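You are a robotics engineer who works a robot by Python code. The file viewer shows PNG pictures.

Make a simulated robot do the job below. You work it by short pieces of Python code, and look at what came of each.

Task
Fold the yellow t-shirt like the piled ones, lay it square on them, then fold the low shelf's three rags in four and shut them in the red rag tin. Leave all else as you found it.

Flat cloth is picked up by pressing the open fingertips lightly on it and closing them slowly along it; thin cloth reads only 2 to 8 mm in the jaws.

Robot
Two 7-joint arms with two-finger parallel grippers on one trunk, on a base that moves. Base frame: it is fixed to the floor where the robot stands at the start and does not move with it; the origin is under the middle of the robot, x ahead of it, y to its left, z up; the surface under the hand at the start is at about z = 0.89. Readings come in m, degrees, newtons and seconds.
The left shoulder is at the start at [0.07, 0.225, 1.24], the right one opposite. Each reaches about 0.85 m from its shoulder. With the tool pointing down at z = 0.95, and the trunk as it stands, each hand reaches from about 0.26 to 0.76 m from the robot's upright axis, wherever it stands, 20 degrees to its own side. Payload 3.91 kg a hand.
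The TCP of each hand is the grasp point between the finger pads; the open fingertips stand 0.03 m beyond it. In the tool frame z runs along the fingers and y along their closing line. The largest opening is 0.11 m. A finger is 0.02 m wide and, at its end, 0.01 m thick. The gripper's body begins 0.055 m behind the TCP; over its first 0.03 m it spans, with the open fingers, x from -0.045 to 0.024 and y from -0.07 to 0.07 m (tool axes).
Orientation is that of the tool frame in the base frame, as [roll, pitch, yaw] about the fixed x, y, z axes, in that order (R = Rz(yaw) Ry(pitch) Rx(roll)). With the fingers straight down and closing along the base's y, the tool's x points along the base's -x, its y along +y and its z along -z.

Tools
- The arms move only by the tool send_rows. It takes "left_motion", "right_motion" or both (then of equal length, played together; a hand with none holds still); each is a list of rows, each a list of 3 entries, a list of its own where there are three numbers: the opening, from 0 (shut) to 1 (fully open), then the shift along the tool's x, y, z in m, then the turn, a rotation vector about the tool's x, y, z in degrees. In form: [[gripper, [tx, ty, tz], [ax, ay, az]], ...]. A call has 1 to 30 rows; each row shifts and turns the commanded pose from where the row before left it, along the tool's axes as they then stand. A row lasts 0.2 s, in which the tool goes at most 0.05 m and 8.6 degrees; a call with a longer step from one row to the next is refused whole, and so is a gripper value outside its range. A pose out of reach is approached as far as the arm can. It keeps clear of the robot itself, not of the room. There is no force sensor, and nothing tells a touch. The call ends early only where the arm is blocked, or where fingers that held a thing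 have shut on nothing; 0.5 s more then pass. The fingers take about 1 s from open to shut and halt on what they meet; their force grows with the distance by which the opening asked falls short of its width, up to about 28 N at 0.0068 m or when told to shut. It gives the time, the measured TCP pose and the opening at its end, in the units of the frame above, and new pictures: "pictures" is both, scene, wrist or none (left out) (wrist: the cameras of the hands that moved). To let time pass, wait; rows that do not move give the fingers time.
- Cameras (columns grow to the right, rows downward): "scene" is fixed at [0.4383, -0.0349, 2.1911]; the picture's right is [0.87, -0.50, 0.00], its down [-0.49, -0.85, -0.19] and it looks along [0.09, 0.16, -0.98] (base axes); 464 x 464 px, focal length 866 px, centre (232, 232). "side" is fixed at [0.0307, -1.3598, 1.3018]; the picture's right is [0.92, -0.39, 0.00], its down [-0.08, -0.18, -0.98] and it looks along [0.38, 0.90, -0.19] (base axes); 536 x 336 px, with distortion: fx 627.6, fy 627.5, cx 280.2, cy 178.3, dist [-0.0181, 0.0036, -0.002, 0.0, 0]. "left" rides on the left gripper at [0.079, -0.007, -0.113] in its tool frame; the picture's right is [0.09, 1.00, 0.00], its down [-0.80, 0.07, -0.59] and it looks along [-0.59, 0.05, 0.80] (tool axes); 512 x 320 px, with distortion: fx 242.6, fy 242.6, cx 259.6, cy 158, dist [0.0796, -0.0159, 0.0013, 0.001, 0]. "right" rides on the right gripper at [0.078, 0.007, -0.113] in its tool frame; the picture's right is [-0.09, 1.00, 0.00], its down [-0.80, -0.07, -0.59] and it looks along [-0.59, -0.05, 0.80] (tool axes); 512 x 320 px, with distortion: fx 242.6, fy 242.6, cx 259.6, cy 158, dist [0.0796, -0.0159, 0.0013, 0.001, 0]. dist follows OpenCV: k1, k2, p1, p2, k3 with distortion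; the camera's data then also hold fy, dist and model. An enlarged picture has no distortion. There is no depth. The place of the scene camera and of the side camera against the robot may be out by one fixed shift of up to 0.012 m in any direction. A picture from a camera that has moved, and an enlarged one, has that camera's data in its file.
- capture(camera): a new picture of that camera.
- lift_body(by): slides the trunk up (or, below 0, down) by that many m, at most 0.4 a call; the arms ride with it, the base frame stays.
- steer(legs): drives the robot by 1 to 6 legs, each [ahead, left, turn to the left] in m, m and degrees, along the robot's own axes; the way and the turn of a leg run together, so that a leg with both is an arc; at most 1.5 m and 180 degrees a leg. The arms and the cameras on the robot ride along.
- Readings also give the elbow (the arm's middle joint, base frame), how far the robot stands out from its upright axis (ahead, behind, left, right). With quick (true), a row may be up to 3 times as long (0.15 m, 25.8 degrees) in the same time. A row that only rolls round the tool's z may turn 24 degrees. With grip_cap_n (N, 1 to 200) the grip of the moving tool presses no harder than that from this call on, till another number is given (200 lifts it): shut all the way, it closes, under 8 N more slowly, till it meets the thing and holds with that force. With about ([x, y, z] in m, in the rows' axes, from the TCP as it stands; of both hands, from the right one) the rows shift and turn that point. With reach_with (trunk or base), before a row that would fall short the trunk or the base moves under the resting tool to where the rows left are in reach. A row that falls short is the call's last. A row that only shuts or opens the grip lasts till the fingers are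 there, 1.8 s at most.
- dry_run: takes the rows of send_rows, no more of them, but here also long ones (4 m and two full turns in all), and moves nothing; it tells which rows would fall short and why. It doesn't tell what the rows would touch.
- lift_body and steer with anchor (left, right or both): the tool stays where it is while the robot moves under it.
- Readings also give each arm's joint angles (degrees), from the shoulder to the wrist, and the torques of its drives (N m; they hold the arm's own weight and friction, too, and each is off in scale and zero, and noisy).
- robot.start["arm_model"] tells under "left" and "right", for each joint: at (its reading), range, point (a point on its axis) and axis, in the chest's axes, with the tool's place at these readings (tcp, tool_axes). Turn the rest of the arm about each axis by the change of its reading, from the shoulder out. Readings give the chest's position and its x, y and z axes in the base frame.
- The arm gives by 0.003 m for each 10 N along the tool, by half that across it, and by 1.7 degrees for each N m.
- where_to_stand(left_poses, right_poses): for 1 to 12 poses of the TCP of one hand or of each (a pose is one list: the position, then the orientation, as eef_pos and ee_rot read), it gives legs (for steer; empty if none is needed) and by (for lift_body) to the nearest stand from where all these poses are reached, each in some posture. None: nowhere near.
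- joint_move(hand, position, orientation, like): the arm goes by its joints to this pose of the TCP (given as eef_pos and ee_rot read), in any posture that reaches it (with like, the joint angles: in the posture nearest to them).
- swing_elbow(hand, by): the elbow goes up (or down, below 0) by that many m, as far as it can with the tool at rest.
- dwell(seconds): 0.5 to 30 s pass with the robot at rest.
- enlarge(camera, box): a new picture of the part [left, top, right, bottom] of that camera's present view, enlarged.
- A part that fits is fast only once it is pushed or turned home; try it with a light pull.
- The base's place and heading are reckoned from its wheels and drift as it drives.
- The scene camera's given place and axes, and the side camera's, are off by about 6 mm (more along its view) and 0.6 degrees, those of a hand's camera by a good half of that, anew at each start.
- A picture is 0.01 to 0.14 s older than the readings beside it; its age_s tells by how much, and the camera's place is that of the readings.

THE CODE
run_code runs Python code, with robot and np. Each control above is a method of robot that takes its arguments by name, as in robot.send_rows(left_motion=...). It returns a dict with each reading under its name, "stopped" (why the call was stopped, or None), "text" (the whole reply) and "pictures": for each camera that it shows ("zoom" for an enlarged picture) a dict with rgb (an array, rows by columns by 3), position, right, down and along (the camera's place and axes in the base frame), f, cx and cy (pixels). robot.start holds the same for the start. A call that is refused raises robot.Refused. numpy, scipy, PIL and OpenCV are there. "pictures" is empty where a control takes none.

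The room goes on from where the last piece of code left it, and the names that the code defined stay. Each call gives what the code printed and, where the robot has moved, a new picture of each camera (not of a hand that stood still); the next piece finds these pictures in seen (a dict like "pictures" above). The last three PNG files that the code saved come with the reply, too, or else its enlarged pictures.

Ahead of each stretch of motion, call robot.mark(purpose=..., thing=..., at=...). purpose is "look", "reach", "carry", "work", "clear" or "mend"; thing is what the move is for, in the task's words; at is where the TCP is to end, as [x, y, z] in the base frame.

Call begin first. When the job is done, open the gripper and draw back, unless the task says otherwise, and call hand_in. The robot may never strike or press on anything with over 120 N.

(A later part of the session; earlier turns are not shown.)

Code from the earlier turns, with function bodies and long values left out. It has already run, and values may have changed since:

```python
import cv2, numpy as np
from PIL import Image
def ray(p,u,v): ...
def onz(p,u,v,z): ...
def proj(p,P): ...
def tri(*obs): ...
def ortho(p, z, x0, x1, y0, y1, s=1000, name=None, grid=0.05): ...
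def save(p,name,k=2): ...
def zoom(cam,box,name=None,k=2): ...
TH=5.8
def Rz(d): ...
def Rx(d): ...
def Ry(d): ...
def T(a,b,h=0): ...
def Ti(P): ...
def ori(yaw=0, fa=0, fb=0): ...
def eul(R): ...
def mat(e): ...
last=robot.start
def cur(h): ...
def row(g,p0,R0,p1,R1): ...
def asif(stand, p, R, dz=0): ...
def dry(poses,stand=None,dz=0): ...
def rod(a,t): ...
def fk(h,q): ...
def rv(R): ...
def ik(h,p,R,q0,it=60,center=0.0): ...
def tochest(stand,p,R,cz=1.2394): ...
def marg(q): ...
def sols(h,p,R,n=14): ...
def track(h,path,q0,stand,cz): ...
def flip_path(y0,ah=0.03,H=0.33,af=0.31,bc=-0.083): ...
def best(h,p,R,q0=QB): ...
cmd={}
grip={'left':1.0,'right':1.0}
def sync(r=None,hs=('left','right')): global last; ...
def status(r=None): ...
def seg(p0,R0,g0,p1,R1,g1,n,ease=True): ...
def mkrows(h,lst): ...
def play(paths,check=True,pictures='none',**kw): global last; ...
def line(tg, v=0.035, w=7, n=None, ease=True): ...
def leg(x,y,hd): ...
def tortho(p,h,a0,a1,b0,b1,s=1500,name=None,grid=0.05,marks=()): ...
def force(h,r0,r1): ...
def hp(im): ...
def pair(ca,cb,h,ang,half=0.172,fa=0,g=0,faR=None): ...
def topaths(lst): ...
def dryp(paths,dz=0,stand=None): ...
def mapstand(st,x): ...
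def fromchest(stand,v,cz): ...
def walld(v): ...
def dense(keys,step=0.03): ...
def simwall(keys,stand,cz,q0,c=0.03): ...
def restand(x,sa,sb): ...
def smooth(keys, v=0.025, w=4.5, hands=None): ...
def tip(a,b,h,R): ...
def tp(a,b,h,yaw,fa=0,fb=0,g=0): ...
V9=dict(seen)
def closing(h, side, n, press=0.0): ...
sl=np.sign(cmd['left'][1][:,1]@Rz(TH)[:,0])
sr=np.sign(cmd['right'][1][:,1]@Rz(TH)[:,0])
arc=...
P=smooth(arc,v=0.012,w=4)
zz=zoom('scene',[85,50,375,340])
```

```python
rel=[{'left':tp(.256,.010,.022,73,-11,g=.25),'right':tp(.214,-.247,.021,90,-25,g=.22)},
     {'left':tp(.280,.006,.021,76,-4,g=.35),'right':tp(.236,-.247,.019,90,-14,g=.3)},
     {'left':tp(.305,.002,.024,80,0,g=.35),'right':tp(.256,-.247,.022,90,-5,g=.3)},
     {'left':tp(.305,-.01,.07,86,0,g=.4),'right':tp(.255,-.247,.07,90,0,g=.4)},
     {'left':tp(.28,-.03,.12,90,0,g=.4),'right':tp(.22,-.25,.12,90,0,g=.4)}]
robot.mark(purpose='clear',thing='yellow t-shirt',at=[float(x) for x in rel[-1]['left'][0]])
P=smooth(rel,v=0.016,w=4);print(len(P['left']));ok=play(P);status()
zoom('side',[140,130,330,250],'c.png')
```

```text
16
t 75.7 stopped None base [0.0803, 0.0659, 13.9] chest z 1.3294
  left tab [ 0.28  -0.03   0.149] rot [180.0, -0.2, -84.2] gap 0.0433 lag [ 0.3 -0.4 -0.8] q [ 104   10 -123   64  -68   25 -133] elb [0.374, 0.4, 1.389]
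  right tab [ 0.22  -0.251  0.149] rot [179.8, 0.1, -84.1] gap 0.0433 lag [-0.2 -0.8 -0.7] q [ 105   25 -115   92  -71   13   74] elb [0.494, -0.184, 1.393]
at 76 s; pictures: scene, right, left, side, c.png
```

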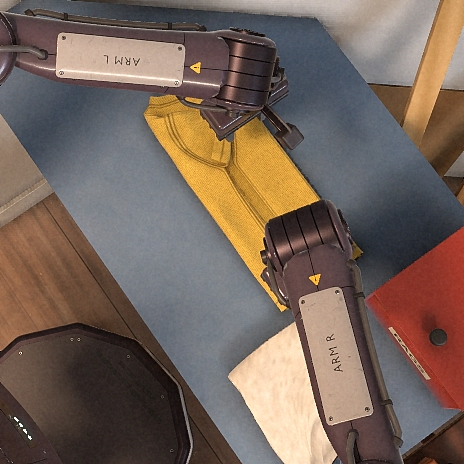

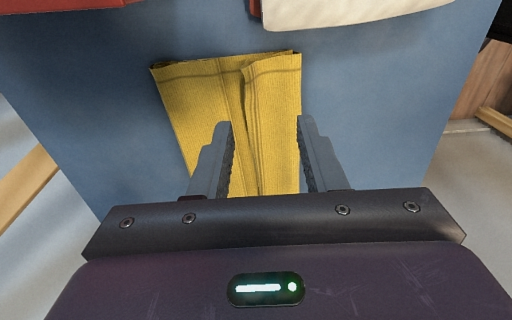

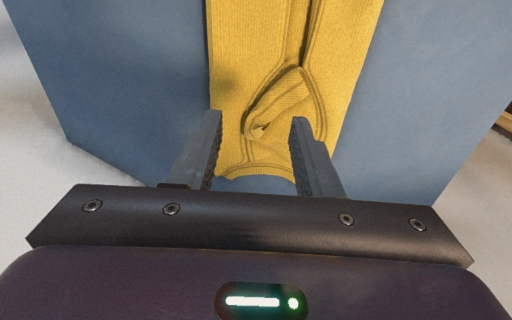

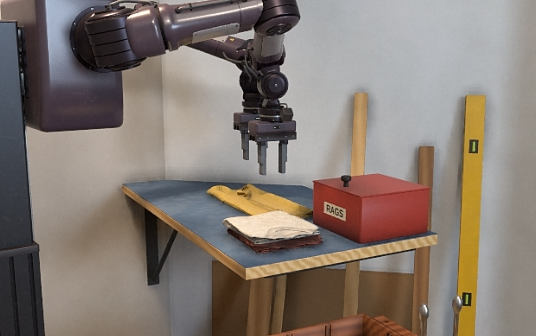

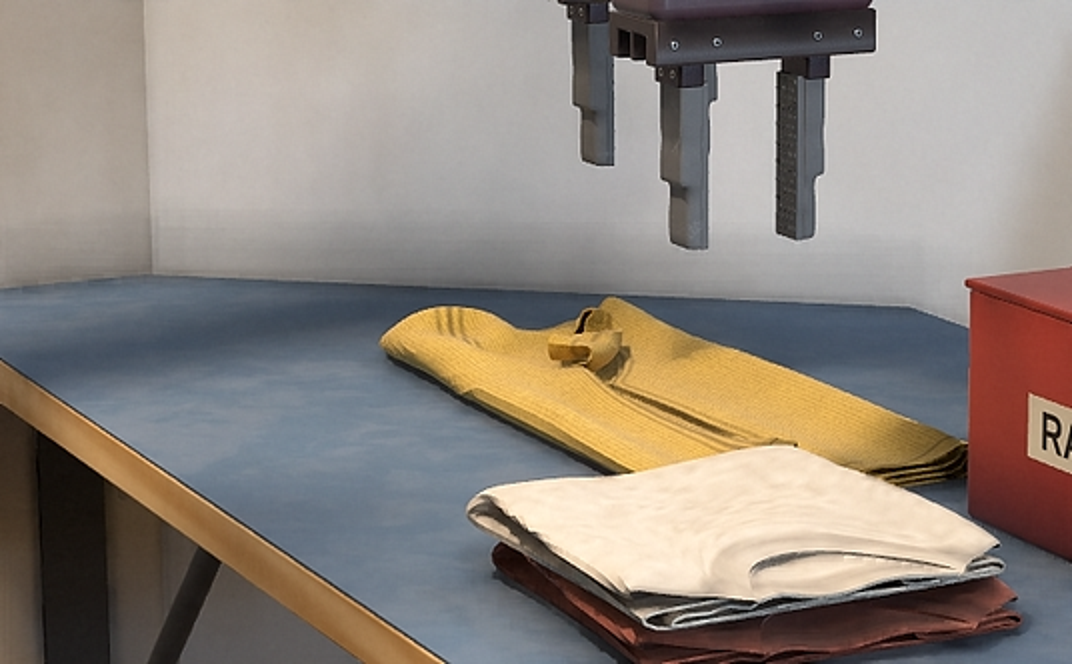

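```python
V10=dict(seen)
zl=zoom('left',[195,50,350,185],'a.png')
zsd=zoom('side',[200,170,290,215],'b.png')
a=tortho(zl,0.018,0.15,0.36,-0.08,0.15,s=3000,name='c.png',grid=0.02)
```

```text
at 76 s; pictures: a.png, b.png, c.png
```

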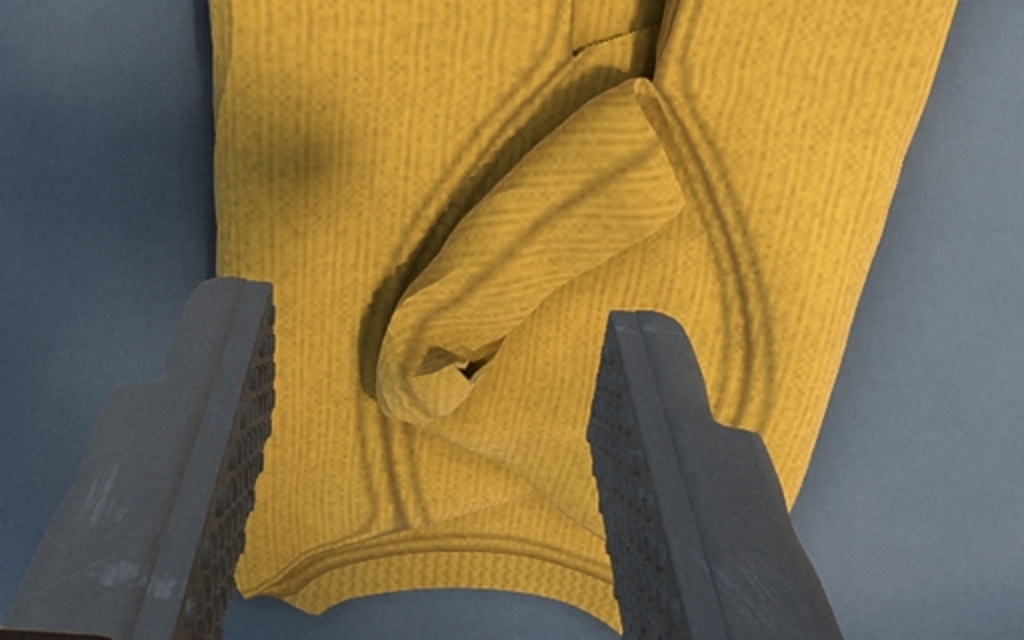

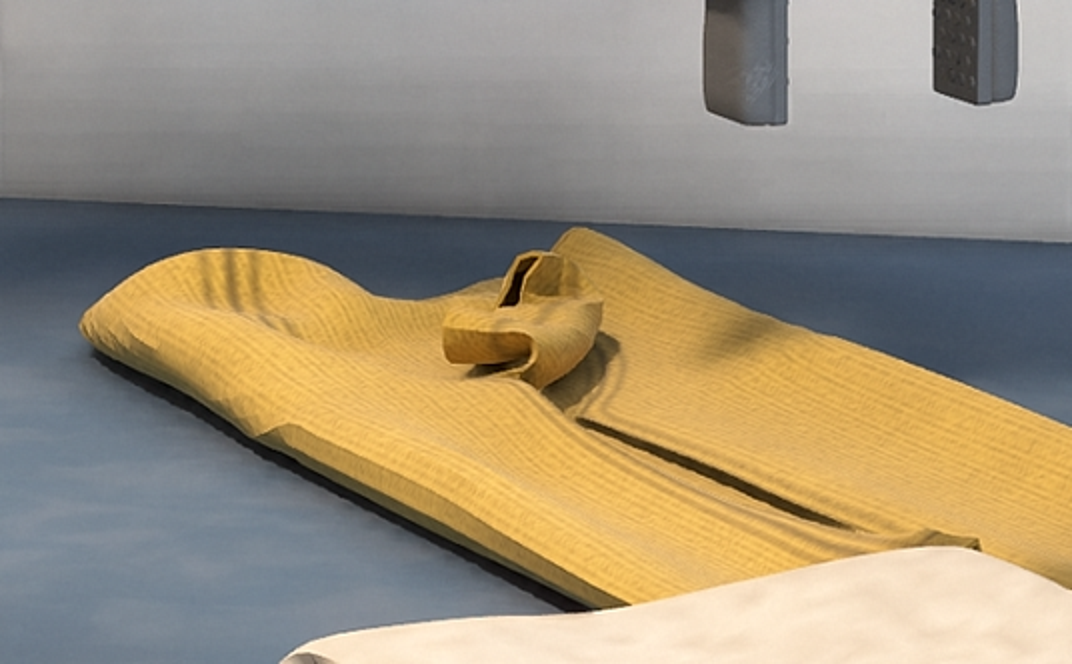

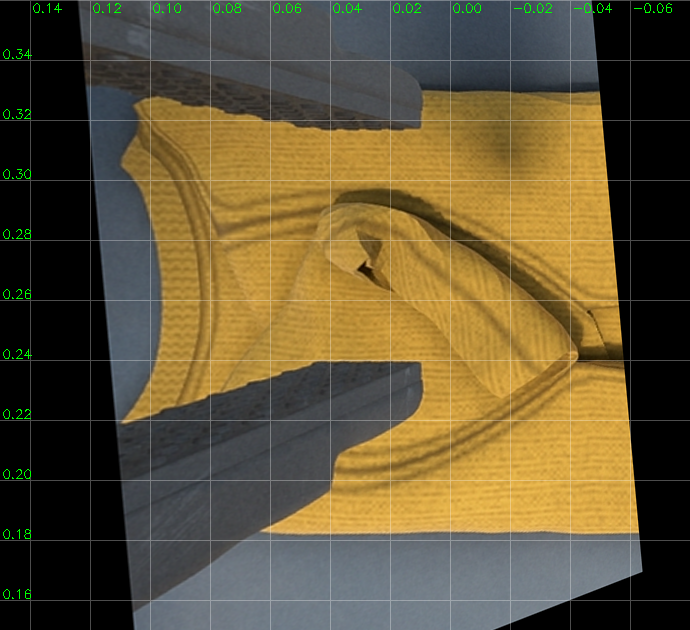

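```python
sync()
ks=[{'left':tp(.232,.016,.05,138,g=.27)},{'left':tp(.229,.018,.0115,142,g=.27)},{'left':tp(.262,-.006,.0115,142,g=.27)},{'left':tp(.290,-.026,.016,142,g=.27)},{'left':tp(.298,-.04,.06,135,g=.3)},{'left':tp(.29,-.06,.12,120,g=.35)}]
robot.mark(purpose='mend',thing='yellow t-shirt: smooth the rolled cuff',at=[float(x) for x in ks[3]['left'][0]])
P1=smooth(ks[:2],v=0.022,w=6)
sv=(dict(cmd),dict(grip));cmd['left']=ks[1]['left'][:2];grip['left']=.27
P2=smooth(ks[2:],v=0.013,w=6);cmd.update(sv[0]);grip.update(sv[1])
P={'left':P1['left']+P2['left']};print(len(P['left']));ok=play(P);status()
zoom('side',[200,170,290,215],'b.png')
```

```text
28
t 81.9 stopped None base [0.0803, 0.0659, 13.9] chest z 1.3294
  left tab [ 0.291 -0.061  0.15 ] rot [-179.7, 0.2, -54.3] gap 0.0382 lag [ 0.7 -0.8 -0.1] q [ 100    4 -118   55  -73   23 -106] elb [0.385, 0.373, 1.372]
  right tab [ 0.22  -0.251  0.15 ] rot [179.8, 0.1, -84.1] gap 0.0433 lag [0.3 0.2 0.4] q [ 105   25 -115   92  -71   13   74] elb [0.494, -0.183, 1.393]
at 82 s; pictures: scene, left, side, b.png
```

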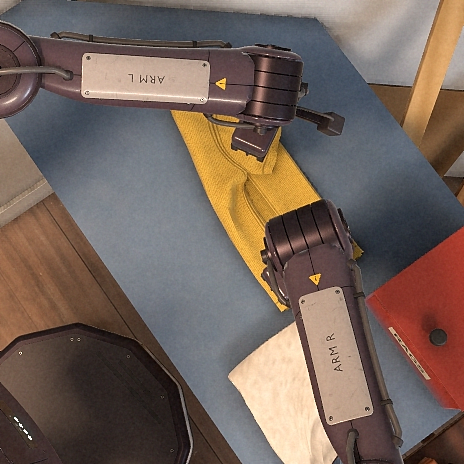

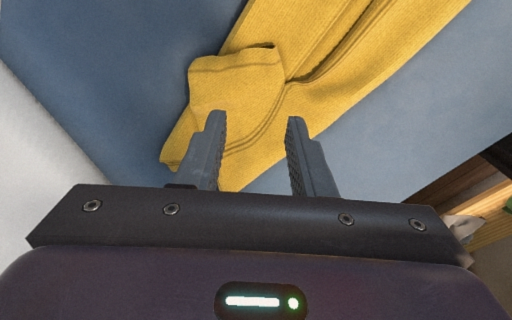

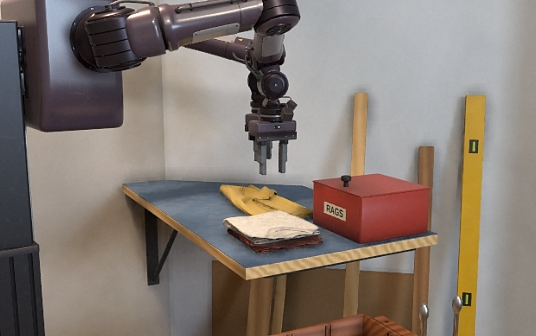

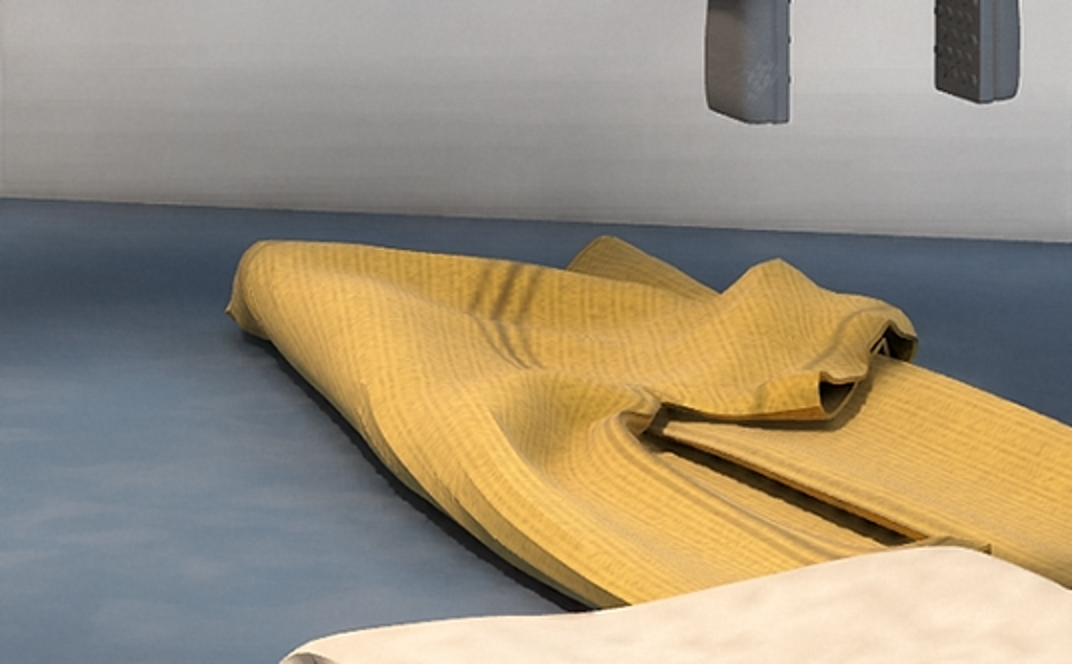

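```python
V11=dict(seen)
zl=zoom('left',[140,20,400,190],'a.png')
tortho(V11['left'],0.015,0.13,0.40,-0.2,0.17,s=2400,name='c.png',grid=0.02)
zz=zoom('scene',[140,70,330,260])
tortho(zz,0.012,0.13,0.40,-0.2,0.17,s=2400,name='b.png',grid=0.02)
```

```text
at 82 s; pictures: a.png, c.png, b.png
```

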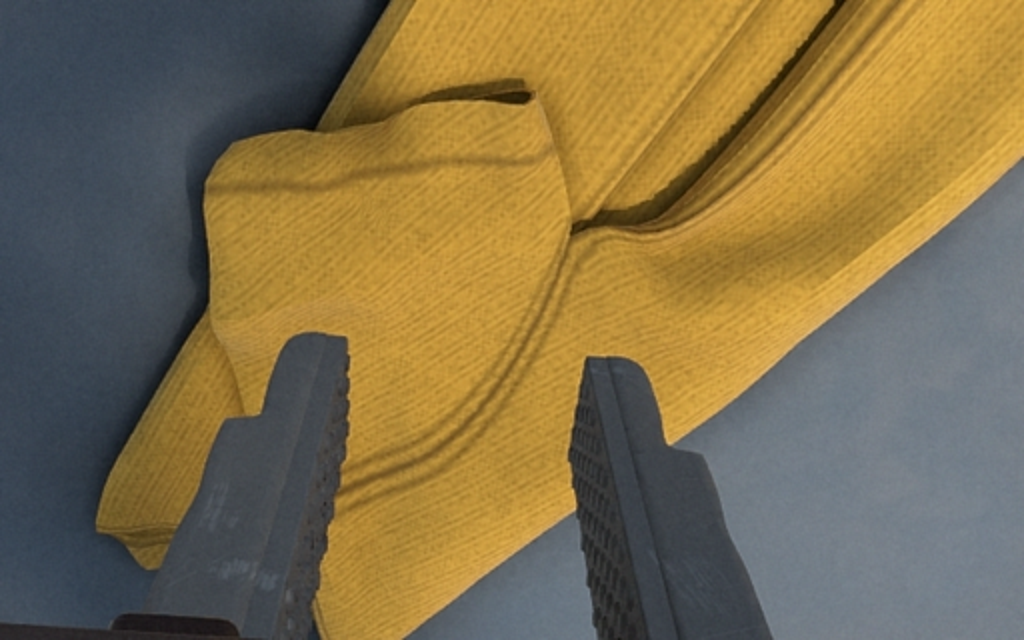

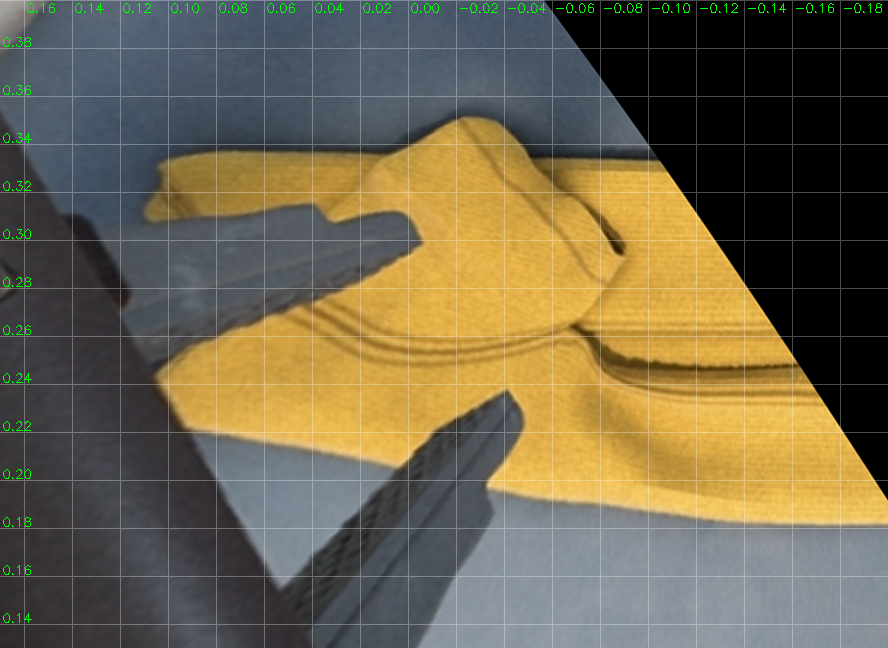

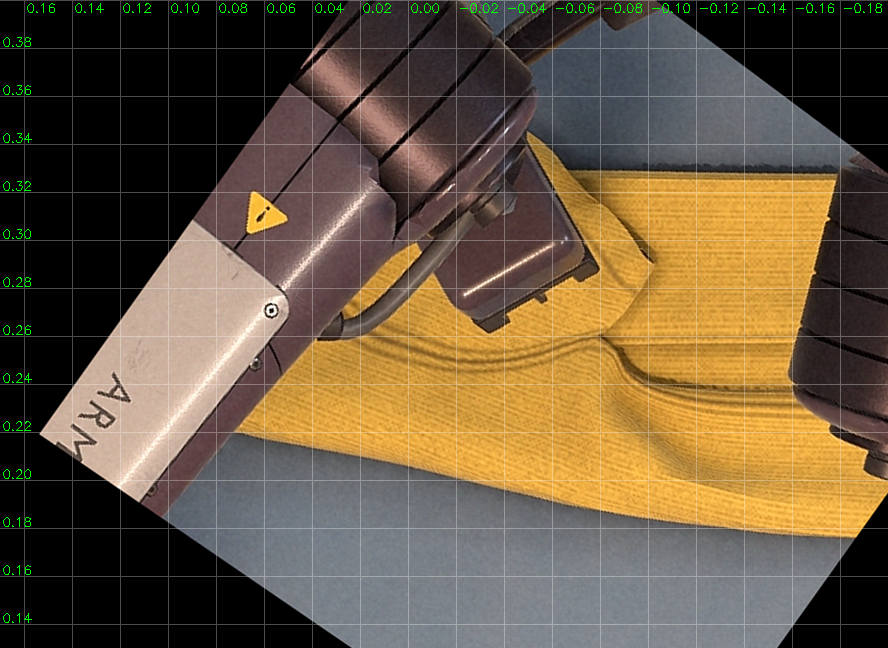

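```python
sync()
r_free=last
ks=[{'left':tp(.279,-.014,.05,160,g=.36)},{'left':tp(.2775,-.0115,.0105,167,g=.36)}]
robot.mark(purpose='mend',thing='yellow t-shirt: slide the sleeve back',at=[float(x) for x in tp(.236,.016,.0105,187)[0]])
ok=play(smooth(ks,v=0.022,w=6));status();print(force('left',r_free,last))
ok=play(smooth([{'left':tp(.238,.015,.0105,186,g=.36)}],v=0.008,w=4));status();print(force('left',r_free,last))
zoom('side',[200,170,290,215],'b.png')
zz=zoom('scene',[120,50,330,260])
tortho(zz,0.012,0.13,0.40,-0.2,0.17,s=2400,name='c.png',grid=0.02)
```

```text
t 84.3 stopped None base [0.0804, 0.0659, 13.9] chest z 1.3295
  left tab [ 0.277 -0.01   0.041] rot [179.7, 0.0, -7.2] gap 0.0382 lag [-0.3  1.2  0. ] q [  85   11 -112   52  -68   10  -67] elb [0.375, 0.407, 1.296]
  right tab [ 0.22 -0.25  0.15] rot [179.8, 0.1, -84.1] gap 0.0433 lag [-0.1  0.3  0. ] q [ 105   25 -115   92  -71   13   74] elb [0.494, -0.183, 1.393]
[2.  1.6 0.3]
t 86.5 stopped None base [0.0803, 0.0659, 13.9] chest z 1.3294
  left tab [0.237 0.016 0.041] rot [179.9, -0.1, 11.7] gap 0.0382 lag [-0.8  0.8  0.2] q [  84   23 -106   67  -70    1  -46] elb [0.347, 0.461, 1.293]
  right tab [ 0.22 -0.25  0.15] rot [179.8, 0.1, -84.1] gap 0.0433 lag [-0.1  0.5  0. ] q [ 105   25 -115   92  -71   13   74] elb [0.494, -0.183, 1.393]
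[ 4.   2.8 -1. ]
at 87 s; pictures: scene, left, side, b.png, c.png
```

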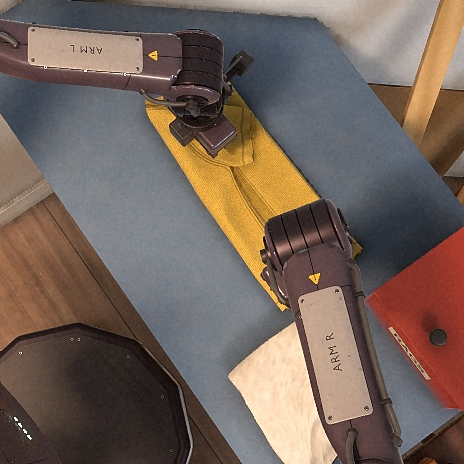

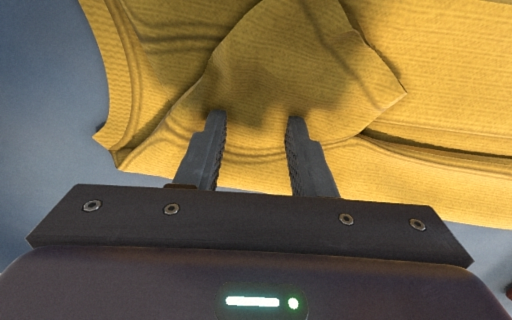

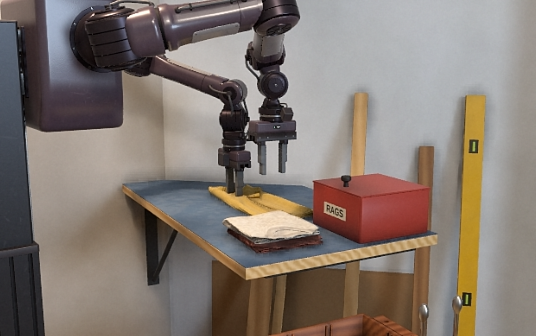

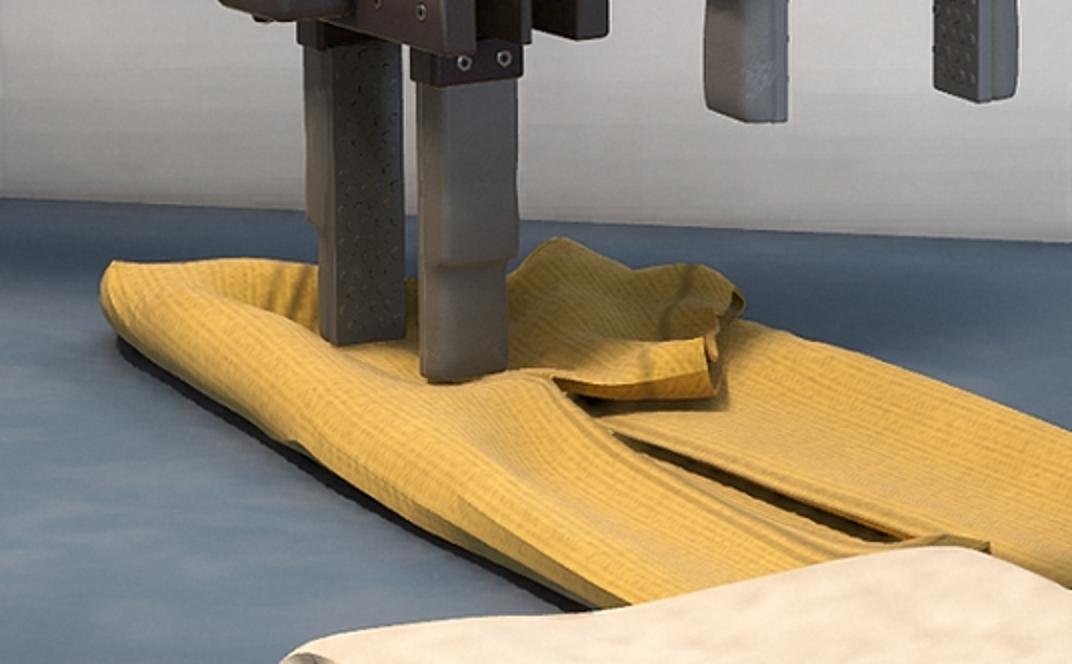

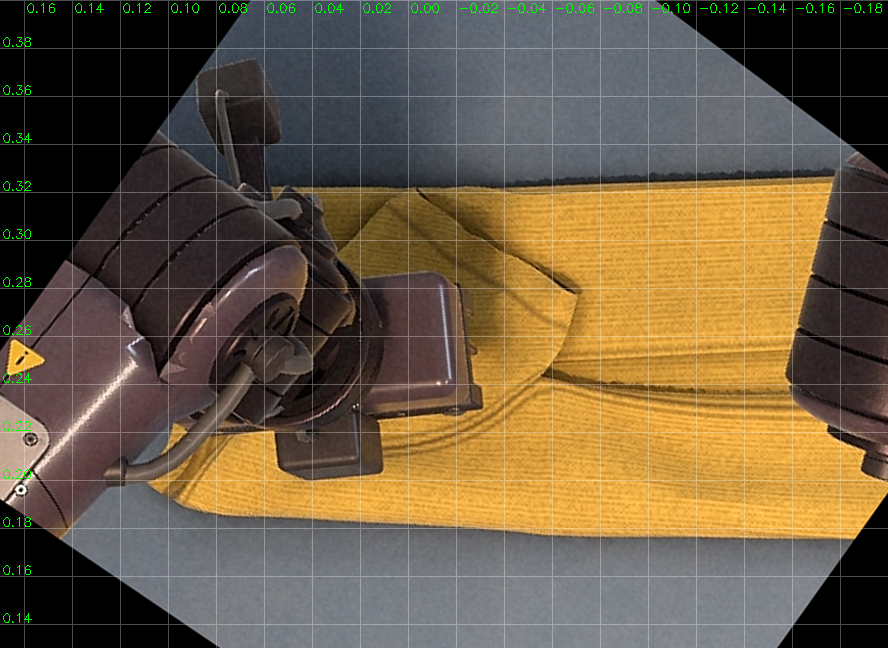

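```python
ks=[{'left':tp(.224,.019,.0115,188,g=.36)}]
P1=smooth(ks,v=0.007,w=4)
P={'left':P1['left']+seg(*ks[0]['left'],*tp(.226,.017,.05,188,g=.36),3,False)+seg(*tp(.226,.017,.05,188,g=.36),*tp(.26,-.04,.11,184,g=.36),4)}
ok=play(P);status()
def two(ca,b,h,half=0.047,fb=0,g=0,tl=12,yl=180,yr=0):
    return {'left':tp(ca+half,b,h,yl,-tl,fb,g),'right':tp(ca-half,b,h,yr,tl,fb,g)}
K4=[two(.254,-.245,0),two(.2,-.24,.06),two(.14,-.24,.13),two(.128,-.27,.19),two(.135,-.32,.205),two(.137,-.40,.165),two(.137,-.445,.105,fb=8),two(.137,-.445,.05,fb=15)]
K5=[two(.137,-.13,0),two(.137,-.15,.10),two(.137,-.22,.18),two(.137,-.29,.205),two(.137,-.37,.185),two(.137,-.43,.125,fb=8),two(.137,-.455,.07,fb=15)]
def segd(p1,p2,q1,q2):
    t=np.linspace(0,1,12)[:,None];A=p1+(p2-p1)*t;B=q1+(q2-q1)*t
    return np.linalg.norm(A[:,None]-B[None],axis=-1).min()
def evalk(K,st,cz,qs):
    out=[];q=dict(qs)
    for x in K:
        r={}
        for h in ('left','right'):
            q[h],e,pts=ik(h,*tochest(st,x[h][0],x[h][1],cz),q[h],it=40,center=0.15);r[h]=(e,marg(q[h]),pts,q[h])
        d=segd(r['left'][2][3],r['left'][2][5],r['right'][2][3],r['right'][2][5])
        out.append('%s/%s'%tuple('%2d'%r[h][1] if r[h][0]<.002 else 'X%d'%(r[h][0]*1000) for h in ('left','right')))
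    return ' '.join(out),q
for st in [(-.28,-.21,-15),(-.28,-.21,-22),(-.28,-.21,-28),(-.25,-.19,-25)]:
    for nm,qr in (('hi',[100,20,-120,90,-65,10,140]),('lo',[20,10,-20,90,0,-95,0])):
        print(st,nm,evalk(K4,st,1.33,{'left':[90,0,-125,60,-60,20,-10],'right':qr})[0],' || ',evalk(K5,st,1.33,{'left':[90,0,-125,60,-60,20,-10],'right':qr})[0])
```

```text
t 89.3 stopped None base [0.0803, 0.0659, 13.9] chest z 1.3294
  left tab [ 0.26 -0.04  0.14] rot [-180.0, 0.3, 9.9] gap 0.0382 lag [0.2 0.2 0.1] q [  99   13 -113   67  -74   16  -39] elb [0.37, 0.418, 1.367]
  right tab [ 0.22 -0.25  0.15] rot [179.8, 0.1, -84.1] gap 0.0433 lag [-0.2  0.3  0. ] q [ 106   25 -117   92  -69   14   74] elb [0.493, -0.181, 1.399]
(-0.28, -0.21, -15) hi 16/18 18/ 7 20/X13 21/X20 22/X7 13/ 6 X27/21 X58/26  ||  21/ 4 17/X16 19/X24 21/X13 19/ 1 X13/19 X64/25
(-0.28, -0.21, -15) lo 16/13 18/12 20/X3 21/X40 22/X47 13/X23 X27/ 2 X58/ 8  ||  21/15 17/ 4 19/X31 21/X47 19/X34 X13/ 0 X64/ 5
(-0.28, -0.21, -22) hi 20/10 18/12 18/ 0 19/X8 21/ 0 21/10  2/26 X20/32  ||  20/ 0 14/X2 16/X10 20/ 0 21/ 5  7/24 X23/31
(-0.28, -0.21, -22) lo 20/ 8 18/13 18/ 0 19/X35 21/X43 21/X21  2/ 2 X20/ 9  ||  20/10 14/ 6 16/X25 20/X42 21/X32  7/ 0 X23/ 5
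(-0.28, -0.21, -28) hi 20/ 2 18/ 8 16/ 1 17/ 0 19/ 2 21/13 14/27  0/34  ||  20/X7 11/ 3 13/X19 17/X36 21/X28 15/ 0 X4/ 5
(-0.28, -0.21, -28) lo 20/ 3 18/ 8 16/ 1 17/X30 19/X39 21/X18 14/ 3  0/ 9  ||  20/ 6 11/ 4 13/X20 17/X37 21/X28 15/ 0 X4/ 6
(-0.25, -0.19, -25) hi 21/12 19/10 19/X5 20/X11 22/ 0 23/11  6/23 X14/29  ||  21/ 2 14/X10 17/X16 21/X3 23/ 5 10/22 X18/28
(-0.25, -0.19, -25) lo 21/11 19/12 19/X2 20/X36 22/X43 23/X22  6/ 1 X14/ 7  ||  21/14 14/ 4 17/X29 21/X44 23/X33 10/X2 X18/ 4
at 89 s; pictures: scene, left, side
```

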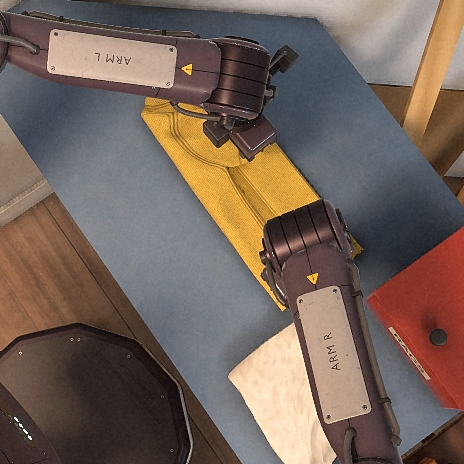

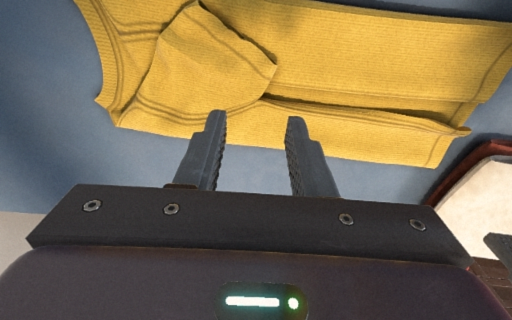

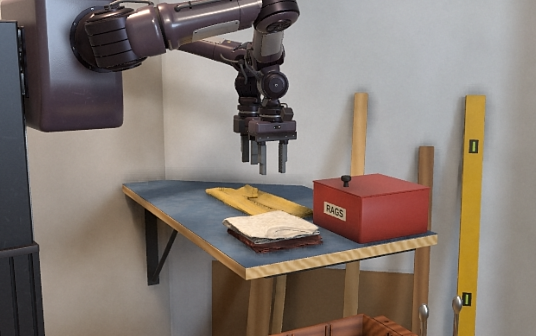

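```python
V12=dict(seen);sync()
tortho(V12['left'],0.010,0.13,0.36,-0.33,0.15,s=2000,name='c.png',grid=0.02)
def two(ca,b,h,half=0.047,fb=0,g=0,tl=10,tr=6,yl=180,yr=0):
    return {'left':tp(ca+half,b,h,yl,-tl,fb,g),'right':tp(ca-half,b,h,yr,tr,fb,g)}
def dry2(K,st=None,dz=0):
    kw={}
    for h in K[0]:
        p0,R0=cur(h);rows=[]
        for x in K:
            p,R=x[h][:2];p=p-np.array([0,0,dz])
            if st is not None:p,R=asif(st,p,R)
            rows.append(row(1,p0,R0,p,R));p0,R0=p,R
        kw[h+'_motion']=rows
    return robot.dry_run(**kw)['text'].replace('; with reach_with the robot looks for a place from which the rows are in reach','').replace(' (1 is at the shoulder)','')
for st in [(-.28,-.21,-24),(-.28,-.21,-30),(-.31,-.21,-28)]:
  for tl,tr in ((10,6),(14,10)):
    f=lambda *a,**k:two(*a,tl=tl,tr=tr,**k)
    K4=[f(.254,-.245,0.1),f(.254,-.245,0),f(.2,-.24,.06),f(.14,-.25,.13),f(.13,-.28,.18),f(.135,-.32,.19),f(.137,-.40,.155),f(.137,-.445,.105,fb=5),f(.137,-.445,.05,fb=10)]
    K5=[f(.137,-.4,.12),f(.137,-.13,0.07),f(.137,-.13,0),f(.137,-.16,.10),f(.137,-.23,.17),f(.137,-.29,.195),f(.137,-.37,.18),f(.137,-.43,.125,fb=5),f(.137,-.455,.07,fb=10)]
    print(st,tl,tr,dry2(K4+K5,st))
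```

```text
(-0.28, -0.21, -24) 10 6 right hand would fall short: row 2, 11, 12, 13 (row 2: the arm would meet the robot's body; short by 0.018 m and 0.0 degrees; another posture of the arm reaches the last pose)
(-0.28, -0.21, -24) 14 10 left hand would fall short: row 18 (row 18: the arm would meet the robot's body; short by 0.005 m and 0.0 degrees; another posture of the arm reaches the last pose)
right hand would fall short: row 11, 12, 13 (row 11: the arm would meet the robot's body; short by 0.044 m and 0.0 degrees; another posture of the arm reaches the last pose)
(-0.28, -0.21, -30) 10 6 right hand would fall short: row 1, 2, 3, 11, 12, 13, 14 (row 1: the arm would meet the robot's body; short by 0.033 m and 5.0 degrees; another posture of the arm reaches the last pose)
(-0.28, -0.21, -30) 14 10 right hand would fall short: row 1, 2, 3, 11, 12, 13, 14 (row 1: the arm would meet the robot's body; short by 0.02 m and 3.0 degrees; another posture of the arm reaches the last pose)
(-0.31, -0.21, -28) 10 6 right hand would fall short: row 1, 2, 3, 11, 12, 13, 14 (row 1: the arm would meet the robot's body; short by 0.043 m and 7.0 degrees; another posture of the arm reaches the last pose)
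(-0.31, -0.21, -28) 14 10 right hand would fall short: row 1, 2, 3, 11, 12, 13, 14 (row 1: the arm would meet the robot's body; short by 0.024 m and 4.0 degrees; another posture of the arm reaches the last pose)
at 89 s; pictures: scene, side, c.png
```

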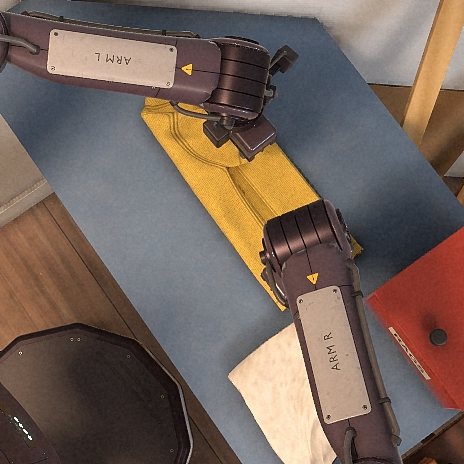

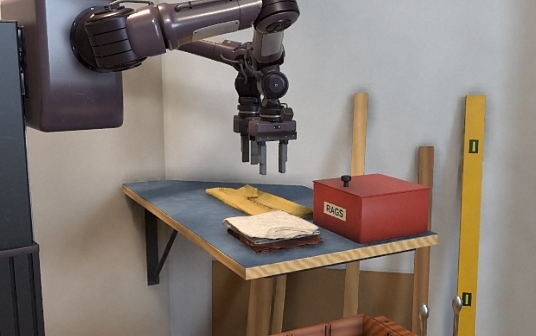

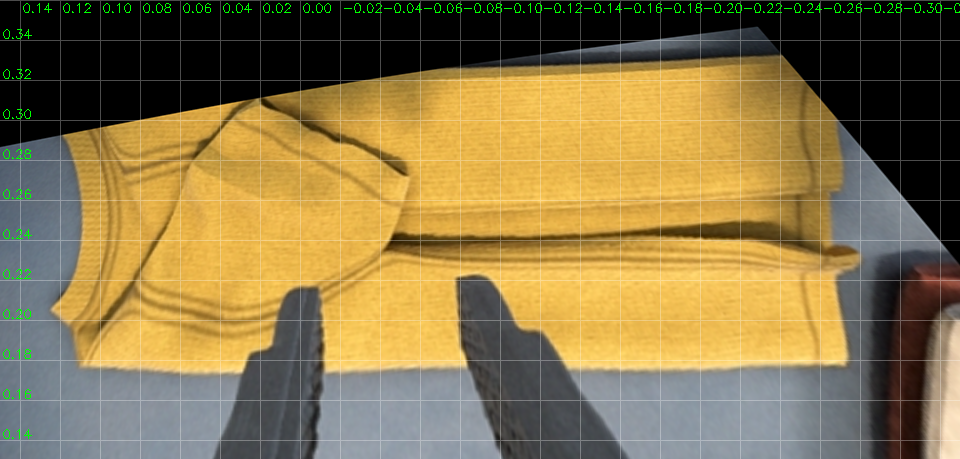

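```python
def stand_now():
    x,y,hd=last['robot x, y, heading'];v=Ti([x,y,0]);return (v[0],v[1],hd-TH)
def two(ca,b,h,half=0.047,fb=0,g=0,tl=13,tr=10,yl=180,yr=0):
    return {'left':tp(ca+half,b,h,yl,-tl,fb,g),'right':tp(ca-half,b,h,yr,tr,fb,g)}
s0=stand_now();print(s0)
pre={'left':tp(.285,-.10,.11,182,-4,0,.38),'right':tp(.195,-.265,.10,25,10,0,.38)}
f=two
K4=[f(.254,-.245,0.08),f(.254,-.245,0),f(.2,-.24,.06),f(.14,-.25,.13),f(.13,-.28,.18),f(.135,-.32,.19),f(.137,-.40,.155),f(.137,-.445,.105,fb=5),f(.137,-.445,.05,fb=10)]
print(dry2([pre]))
for hd in (-19,-21,-23):print(hd,dry2([pre]+K4,(s0[0],s0[1],hd)))
```

```text
(np.float64(-0.3019254134299398), np.float64(-0.2046361276147492), 8.100000000000001)
every row is in reach
-19 left hand would fall short: row 9, 10 (row 9: the arm would meet the robot's body; short by 0.012 m and 1.0 degrees; no clear posture reaches the last pose from here; it does with the base 0.0 m ahead and -0.1 to the left; it does with the tool turned by [-12.0, -8.0, 3.0] degrees about the base axes)
-21 left hand would fall short: row 10 (row 10: the arm would meet the robot's body; short by 0.052 m and 4.0 degrees; the last pose is in reach with the trunk moved by -0.3 m)
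-23 left hand would fall short: row 10 (row 10: the arm would meet the robot's body; short by 0.03 m and 3.0 degrees; the last pose is in reach with the trunk moved by -0.05 m)
at 89 s; pictures: scene, side
```

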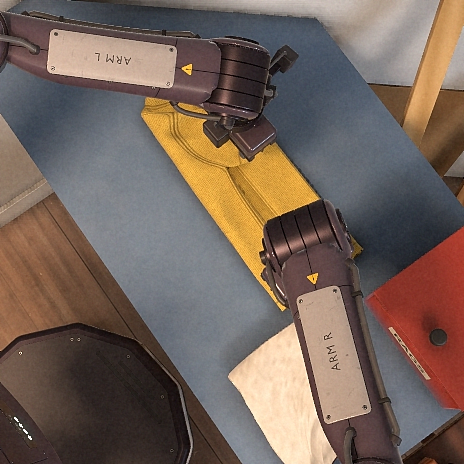

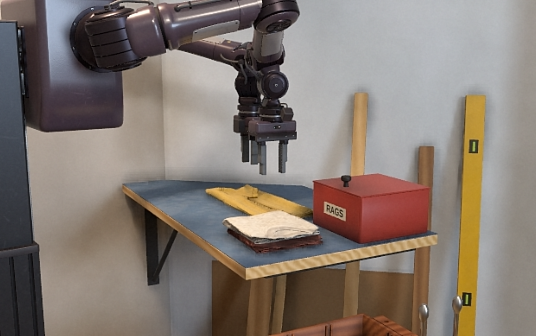

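```python
K4=[f(.254,-.245,0.08),f(.254,-.245,0),f(.2,-.24,.06),f(.14,-.25,.13),f(.13,-.28,.18),f(.135,-.32,.19),f(.137,-.40,.155),f(.137,-.44,.105,fb=3),f(.137,-.442,.05,fb=6)]
for st in [(-.282,-.208,-23),(-.282,-.208,-24.5)]:print(st,dry2([pre]+K4,st))
robot.mark(purpose='reach',thing='yellow t-shirt: hem corners',at=[float(x) for x in K4[1]['left'][0]])
ok=play(smooth([pre],v=0.03,w=6.5));status()
s=T(-.282,-.208);lg=leg(s[0],s[1],TH-23.5);print(lg)
r=robot.steer(legs=[lg],anchor='both');print(r['stopped']);sync(r);status()
```

```text
(-0.282, -0.208, -23) every row is in reach
(-0.282, -0.208, -24.5) every row is in reach
t 92.8 stopped None base [0.0803, 0.0659, 13.9] chest z 1.3295
  left tab [ 0.287 -0.099  0.14 ] rot [179.9, 3.7, 7.9] gap 0.0413 lag [-0.2  0.8  0.2] q [  98   -5 -121   45  -74   30  -44] elb [0.395, 0.327, 1.359]
  right tab [ 0.19  -0.265  0.13 ] rot [-175.8, 9.4, -148.9] gap 0.0433 lag [0.1 0.5 0.6] q [  98   34 -109  107  -72   -8  145] elb [0.49, -0.223, 1.362]
[0.02045472398932162, -0.0006722993413940411, -31.6]
None
t 97.9 stopped None base [0.1039, 0.0614, -18.0] chest z 1.3288
  left tab [ 0.286 -0.099  0.139] rot [-179.8, 3.8, 7.5] gap 0.0413 lag [0. 0. 0.] q [ 107   58 -119   97  -76   10  -27] elb [0.476, 0.433, 1.371]
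  right tab [ 0.19  -0.264  0.13 ] rot [-175.9, 9.3, -149.2] gap 0.0433 lag [0. 0. 0.] q [  96  -10 -106   78  -70    0  130] elb [0.398, -0.197, 1.355]
at 98 s; pictures: scene, right, left, side
```

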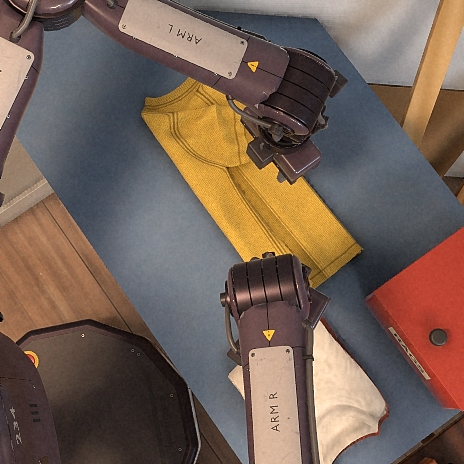

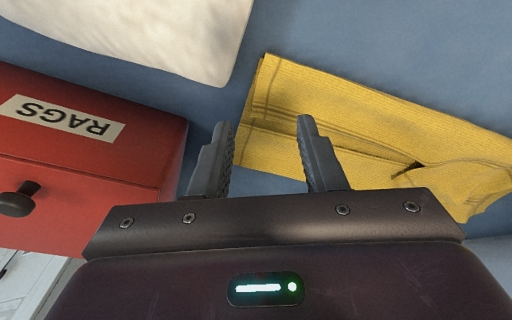

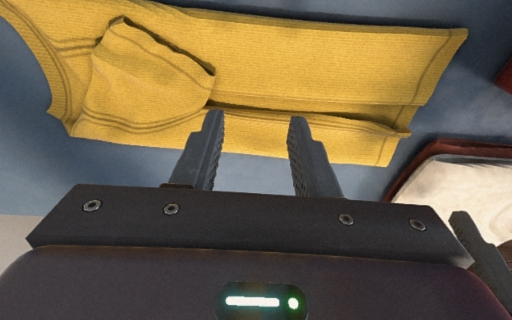

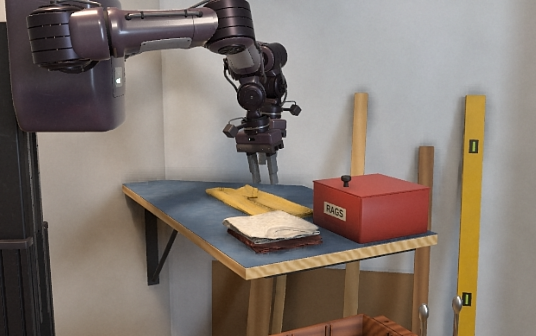

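```python
COR={'left':(-2.4,0.0),'right':(5.1,6.3)}
def fx(p,h):
    q=dict(p);du,dv=COR[h];k=0.155/242.6
    q['position']=np.array(p['position'])-np.array(p['right'])*du*k*0.85-np.array(p['down'])*dv*k*0.85
    s=p['f']/242.6;q['cx']=p['cx']+0.15*du*s;q['cy']=p['cy']+0.15*dv*s
    return q
def hv(h):return fx(robot.capture(camera=h)['pictures'][h],h)
V13={h:fx(seen[h],h) for h in ('left','right')}
a=tortho(V13['left'],0.005,0.1,0.36,-0.35,-0.15,s=2500,grid=0.02);b=tortho(V13['right'],0.005,0.1,0.36,-0.35,-0.15,s=2500,grid=0.02)
Image.fromarray(np.hstack([a,b])).save('a.png')
a=tortho(V13['left'],0.038,0.03,0.36,-0.52,-0.27,s=2000,grid=0.02);b=tortho(V13['right'],0.038,0.03,0.36,-0.52,-0.27,s=2000,grid=0.02)
Image.fromarray(np.hstack([a,b])).save('b.png')
```

```text
at 98 s; pictures: a.png, b.png
```

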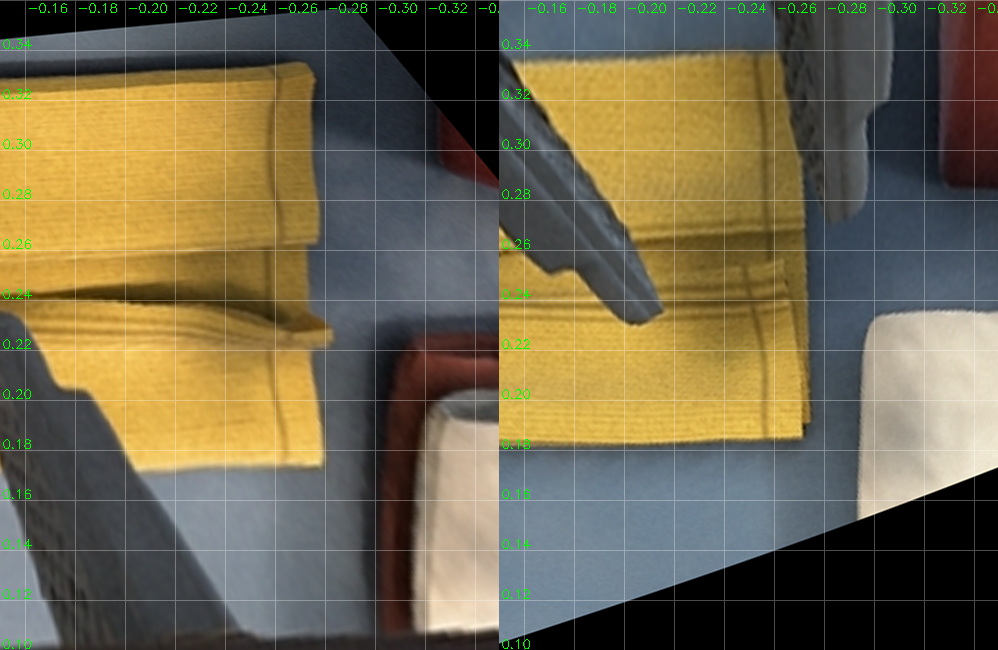

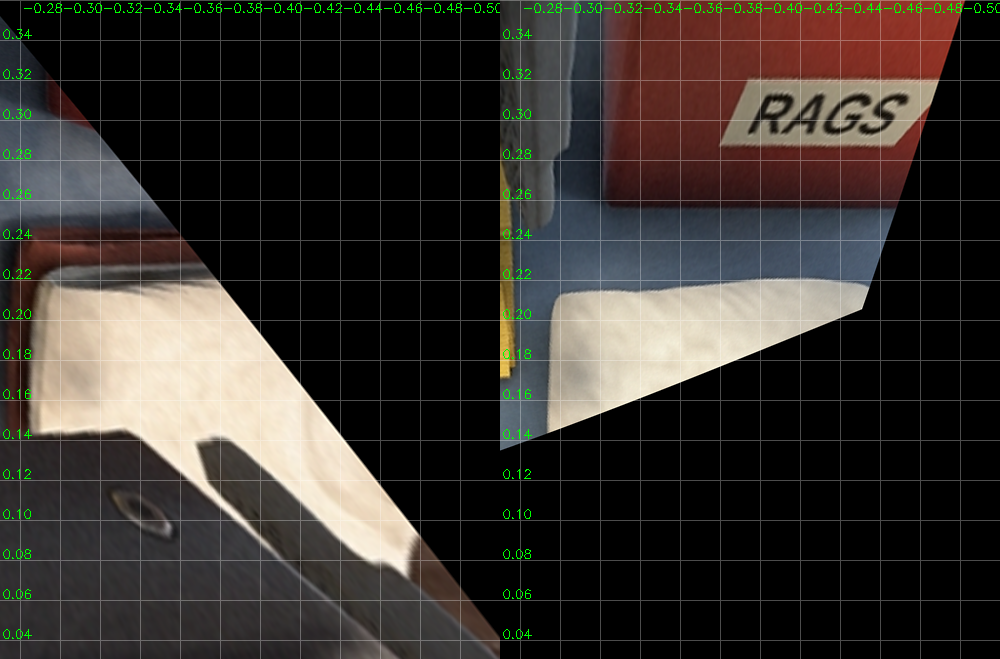

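```python
sync();r_free=last
HF=0.0485
g4=two(.2565,-.246,.0035,HF,g=.38)
mid={'left':tp(.303,-.20,.075,180,-11,0,.38),'right':tp(.203,-.252,.06,6,10,0,.38)}
ok=play(smooth([mid,two(.2565,-.246,.035,HF,g=.38),g4],v=0.018,w=5));status()
for h in ('left','right'):print(h,force(h,r_free,last))
zoom('left',[160,50,360,175],'b.png');zoom('right',[160,50,360,175],'c.png')
```

```text
t 101.4 stopped None base [0.1039, 0.0614, -18.0] chest z 1.3287
  left tab [ 0.313 -0.246  0.036] rot [179.7, 12.9, 5.7] gap 0.0413 lag [ 1.2 -0.1  2.9] q [  87   22 -119   55  -70   25  -31] elb [0.538, 0.256, 1.304]
  right tab [ 0.203 -0.245  0.035] rot [180.0, 10.3, -174.5] gap 0.041 lag [-0.2  0.6  2.2] q [  80  -16 -108   61  -66   -9  144] elb [0.395, -0.161, 1.276]
left [ 0.6 -5.1 -2.2]
right [ 2.8 -2.1  6.3]
at 101 s; pictures: scene, right, left, side, b.png, c.png
```

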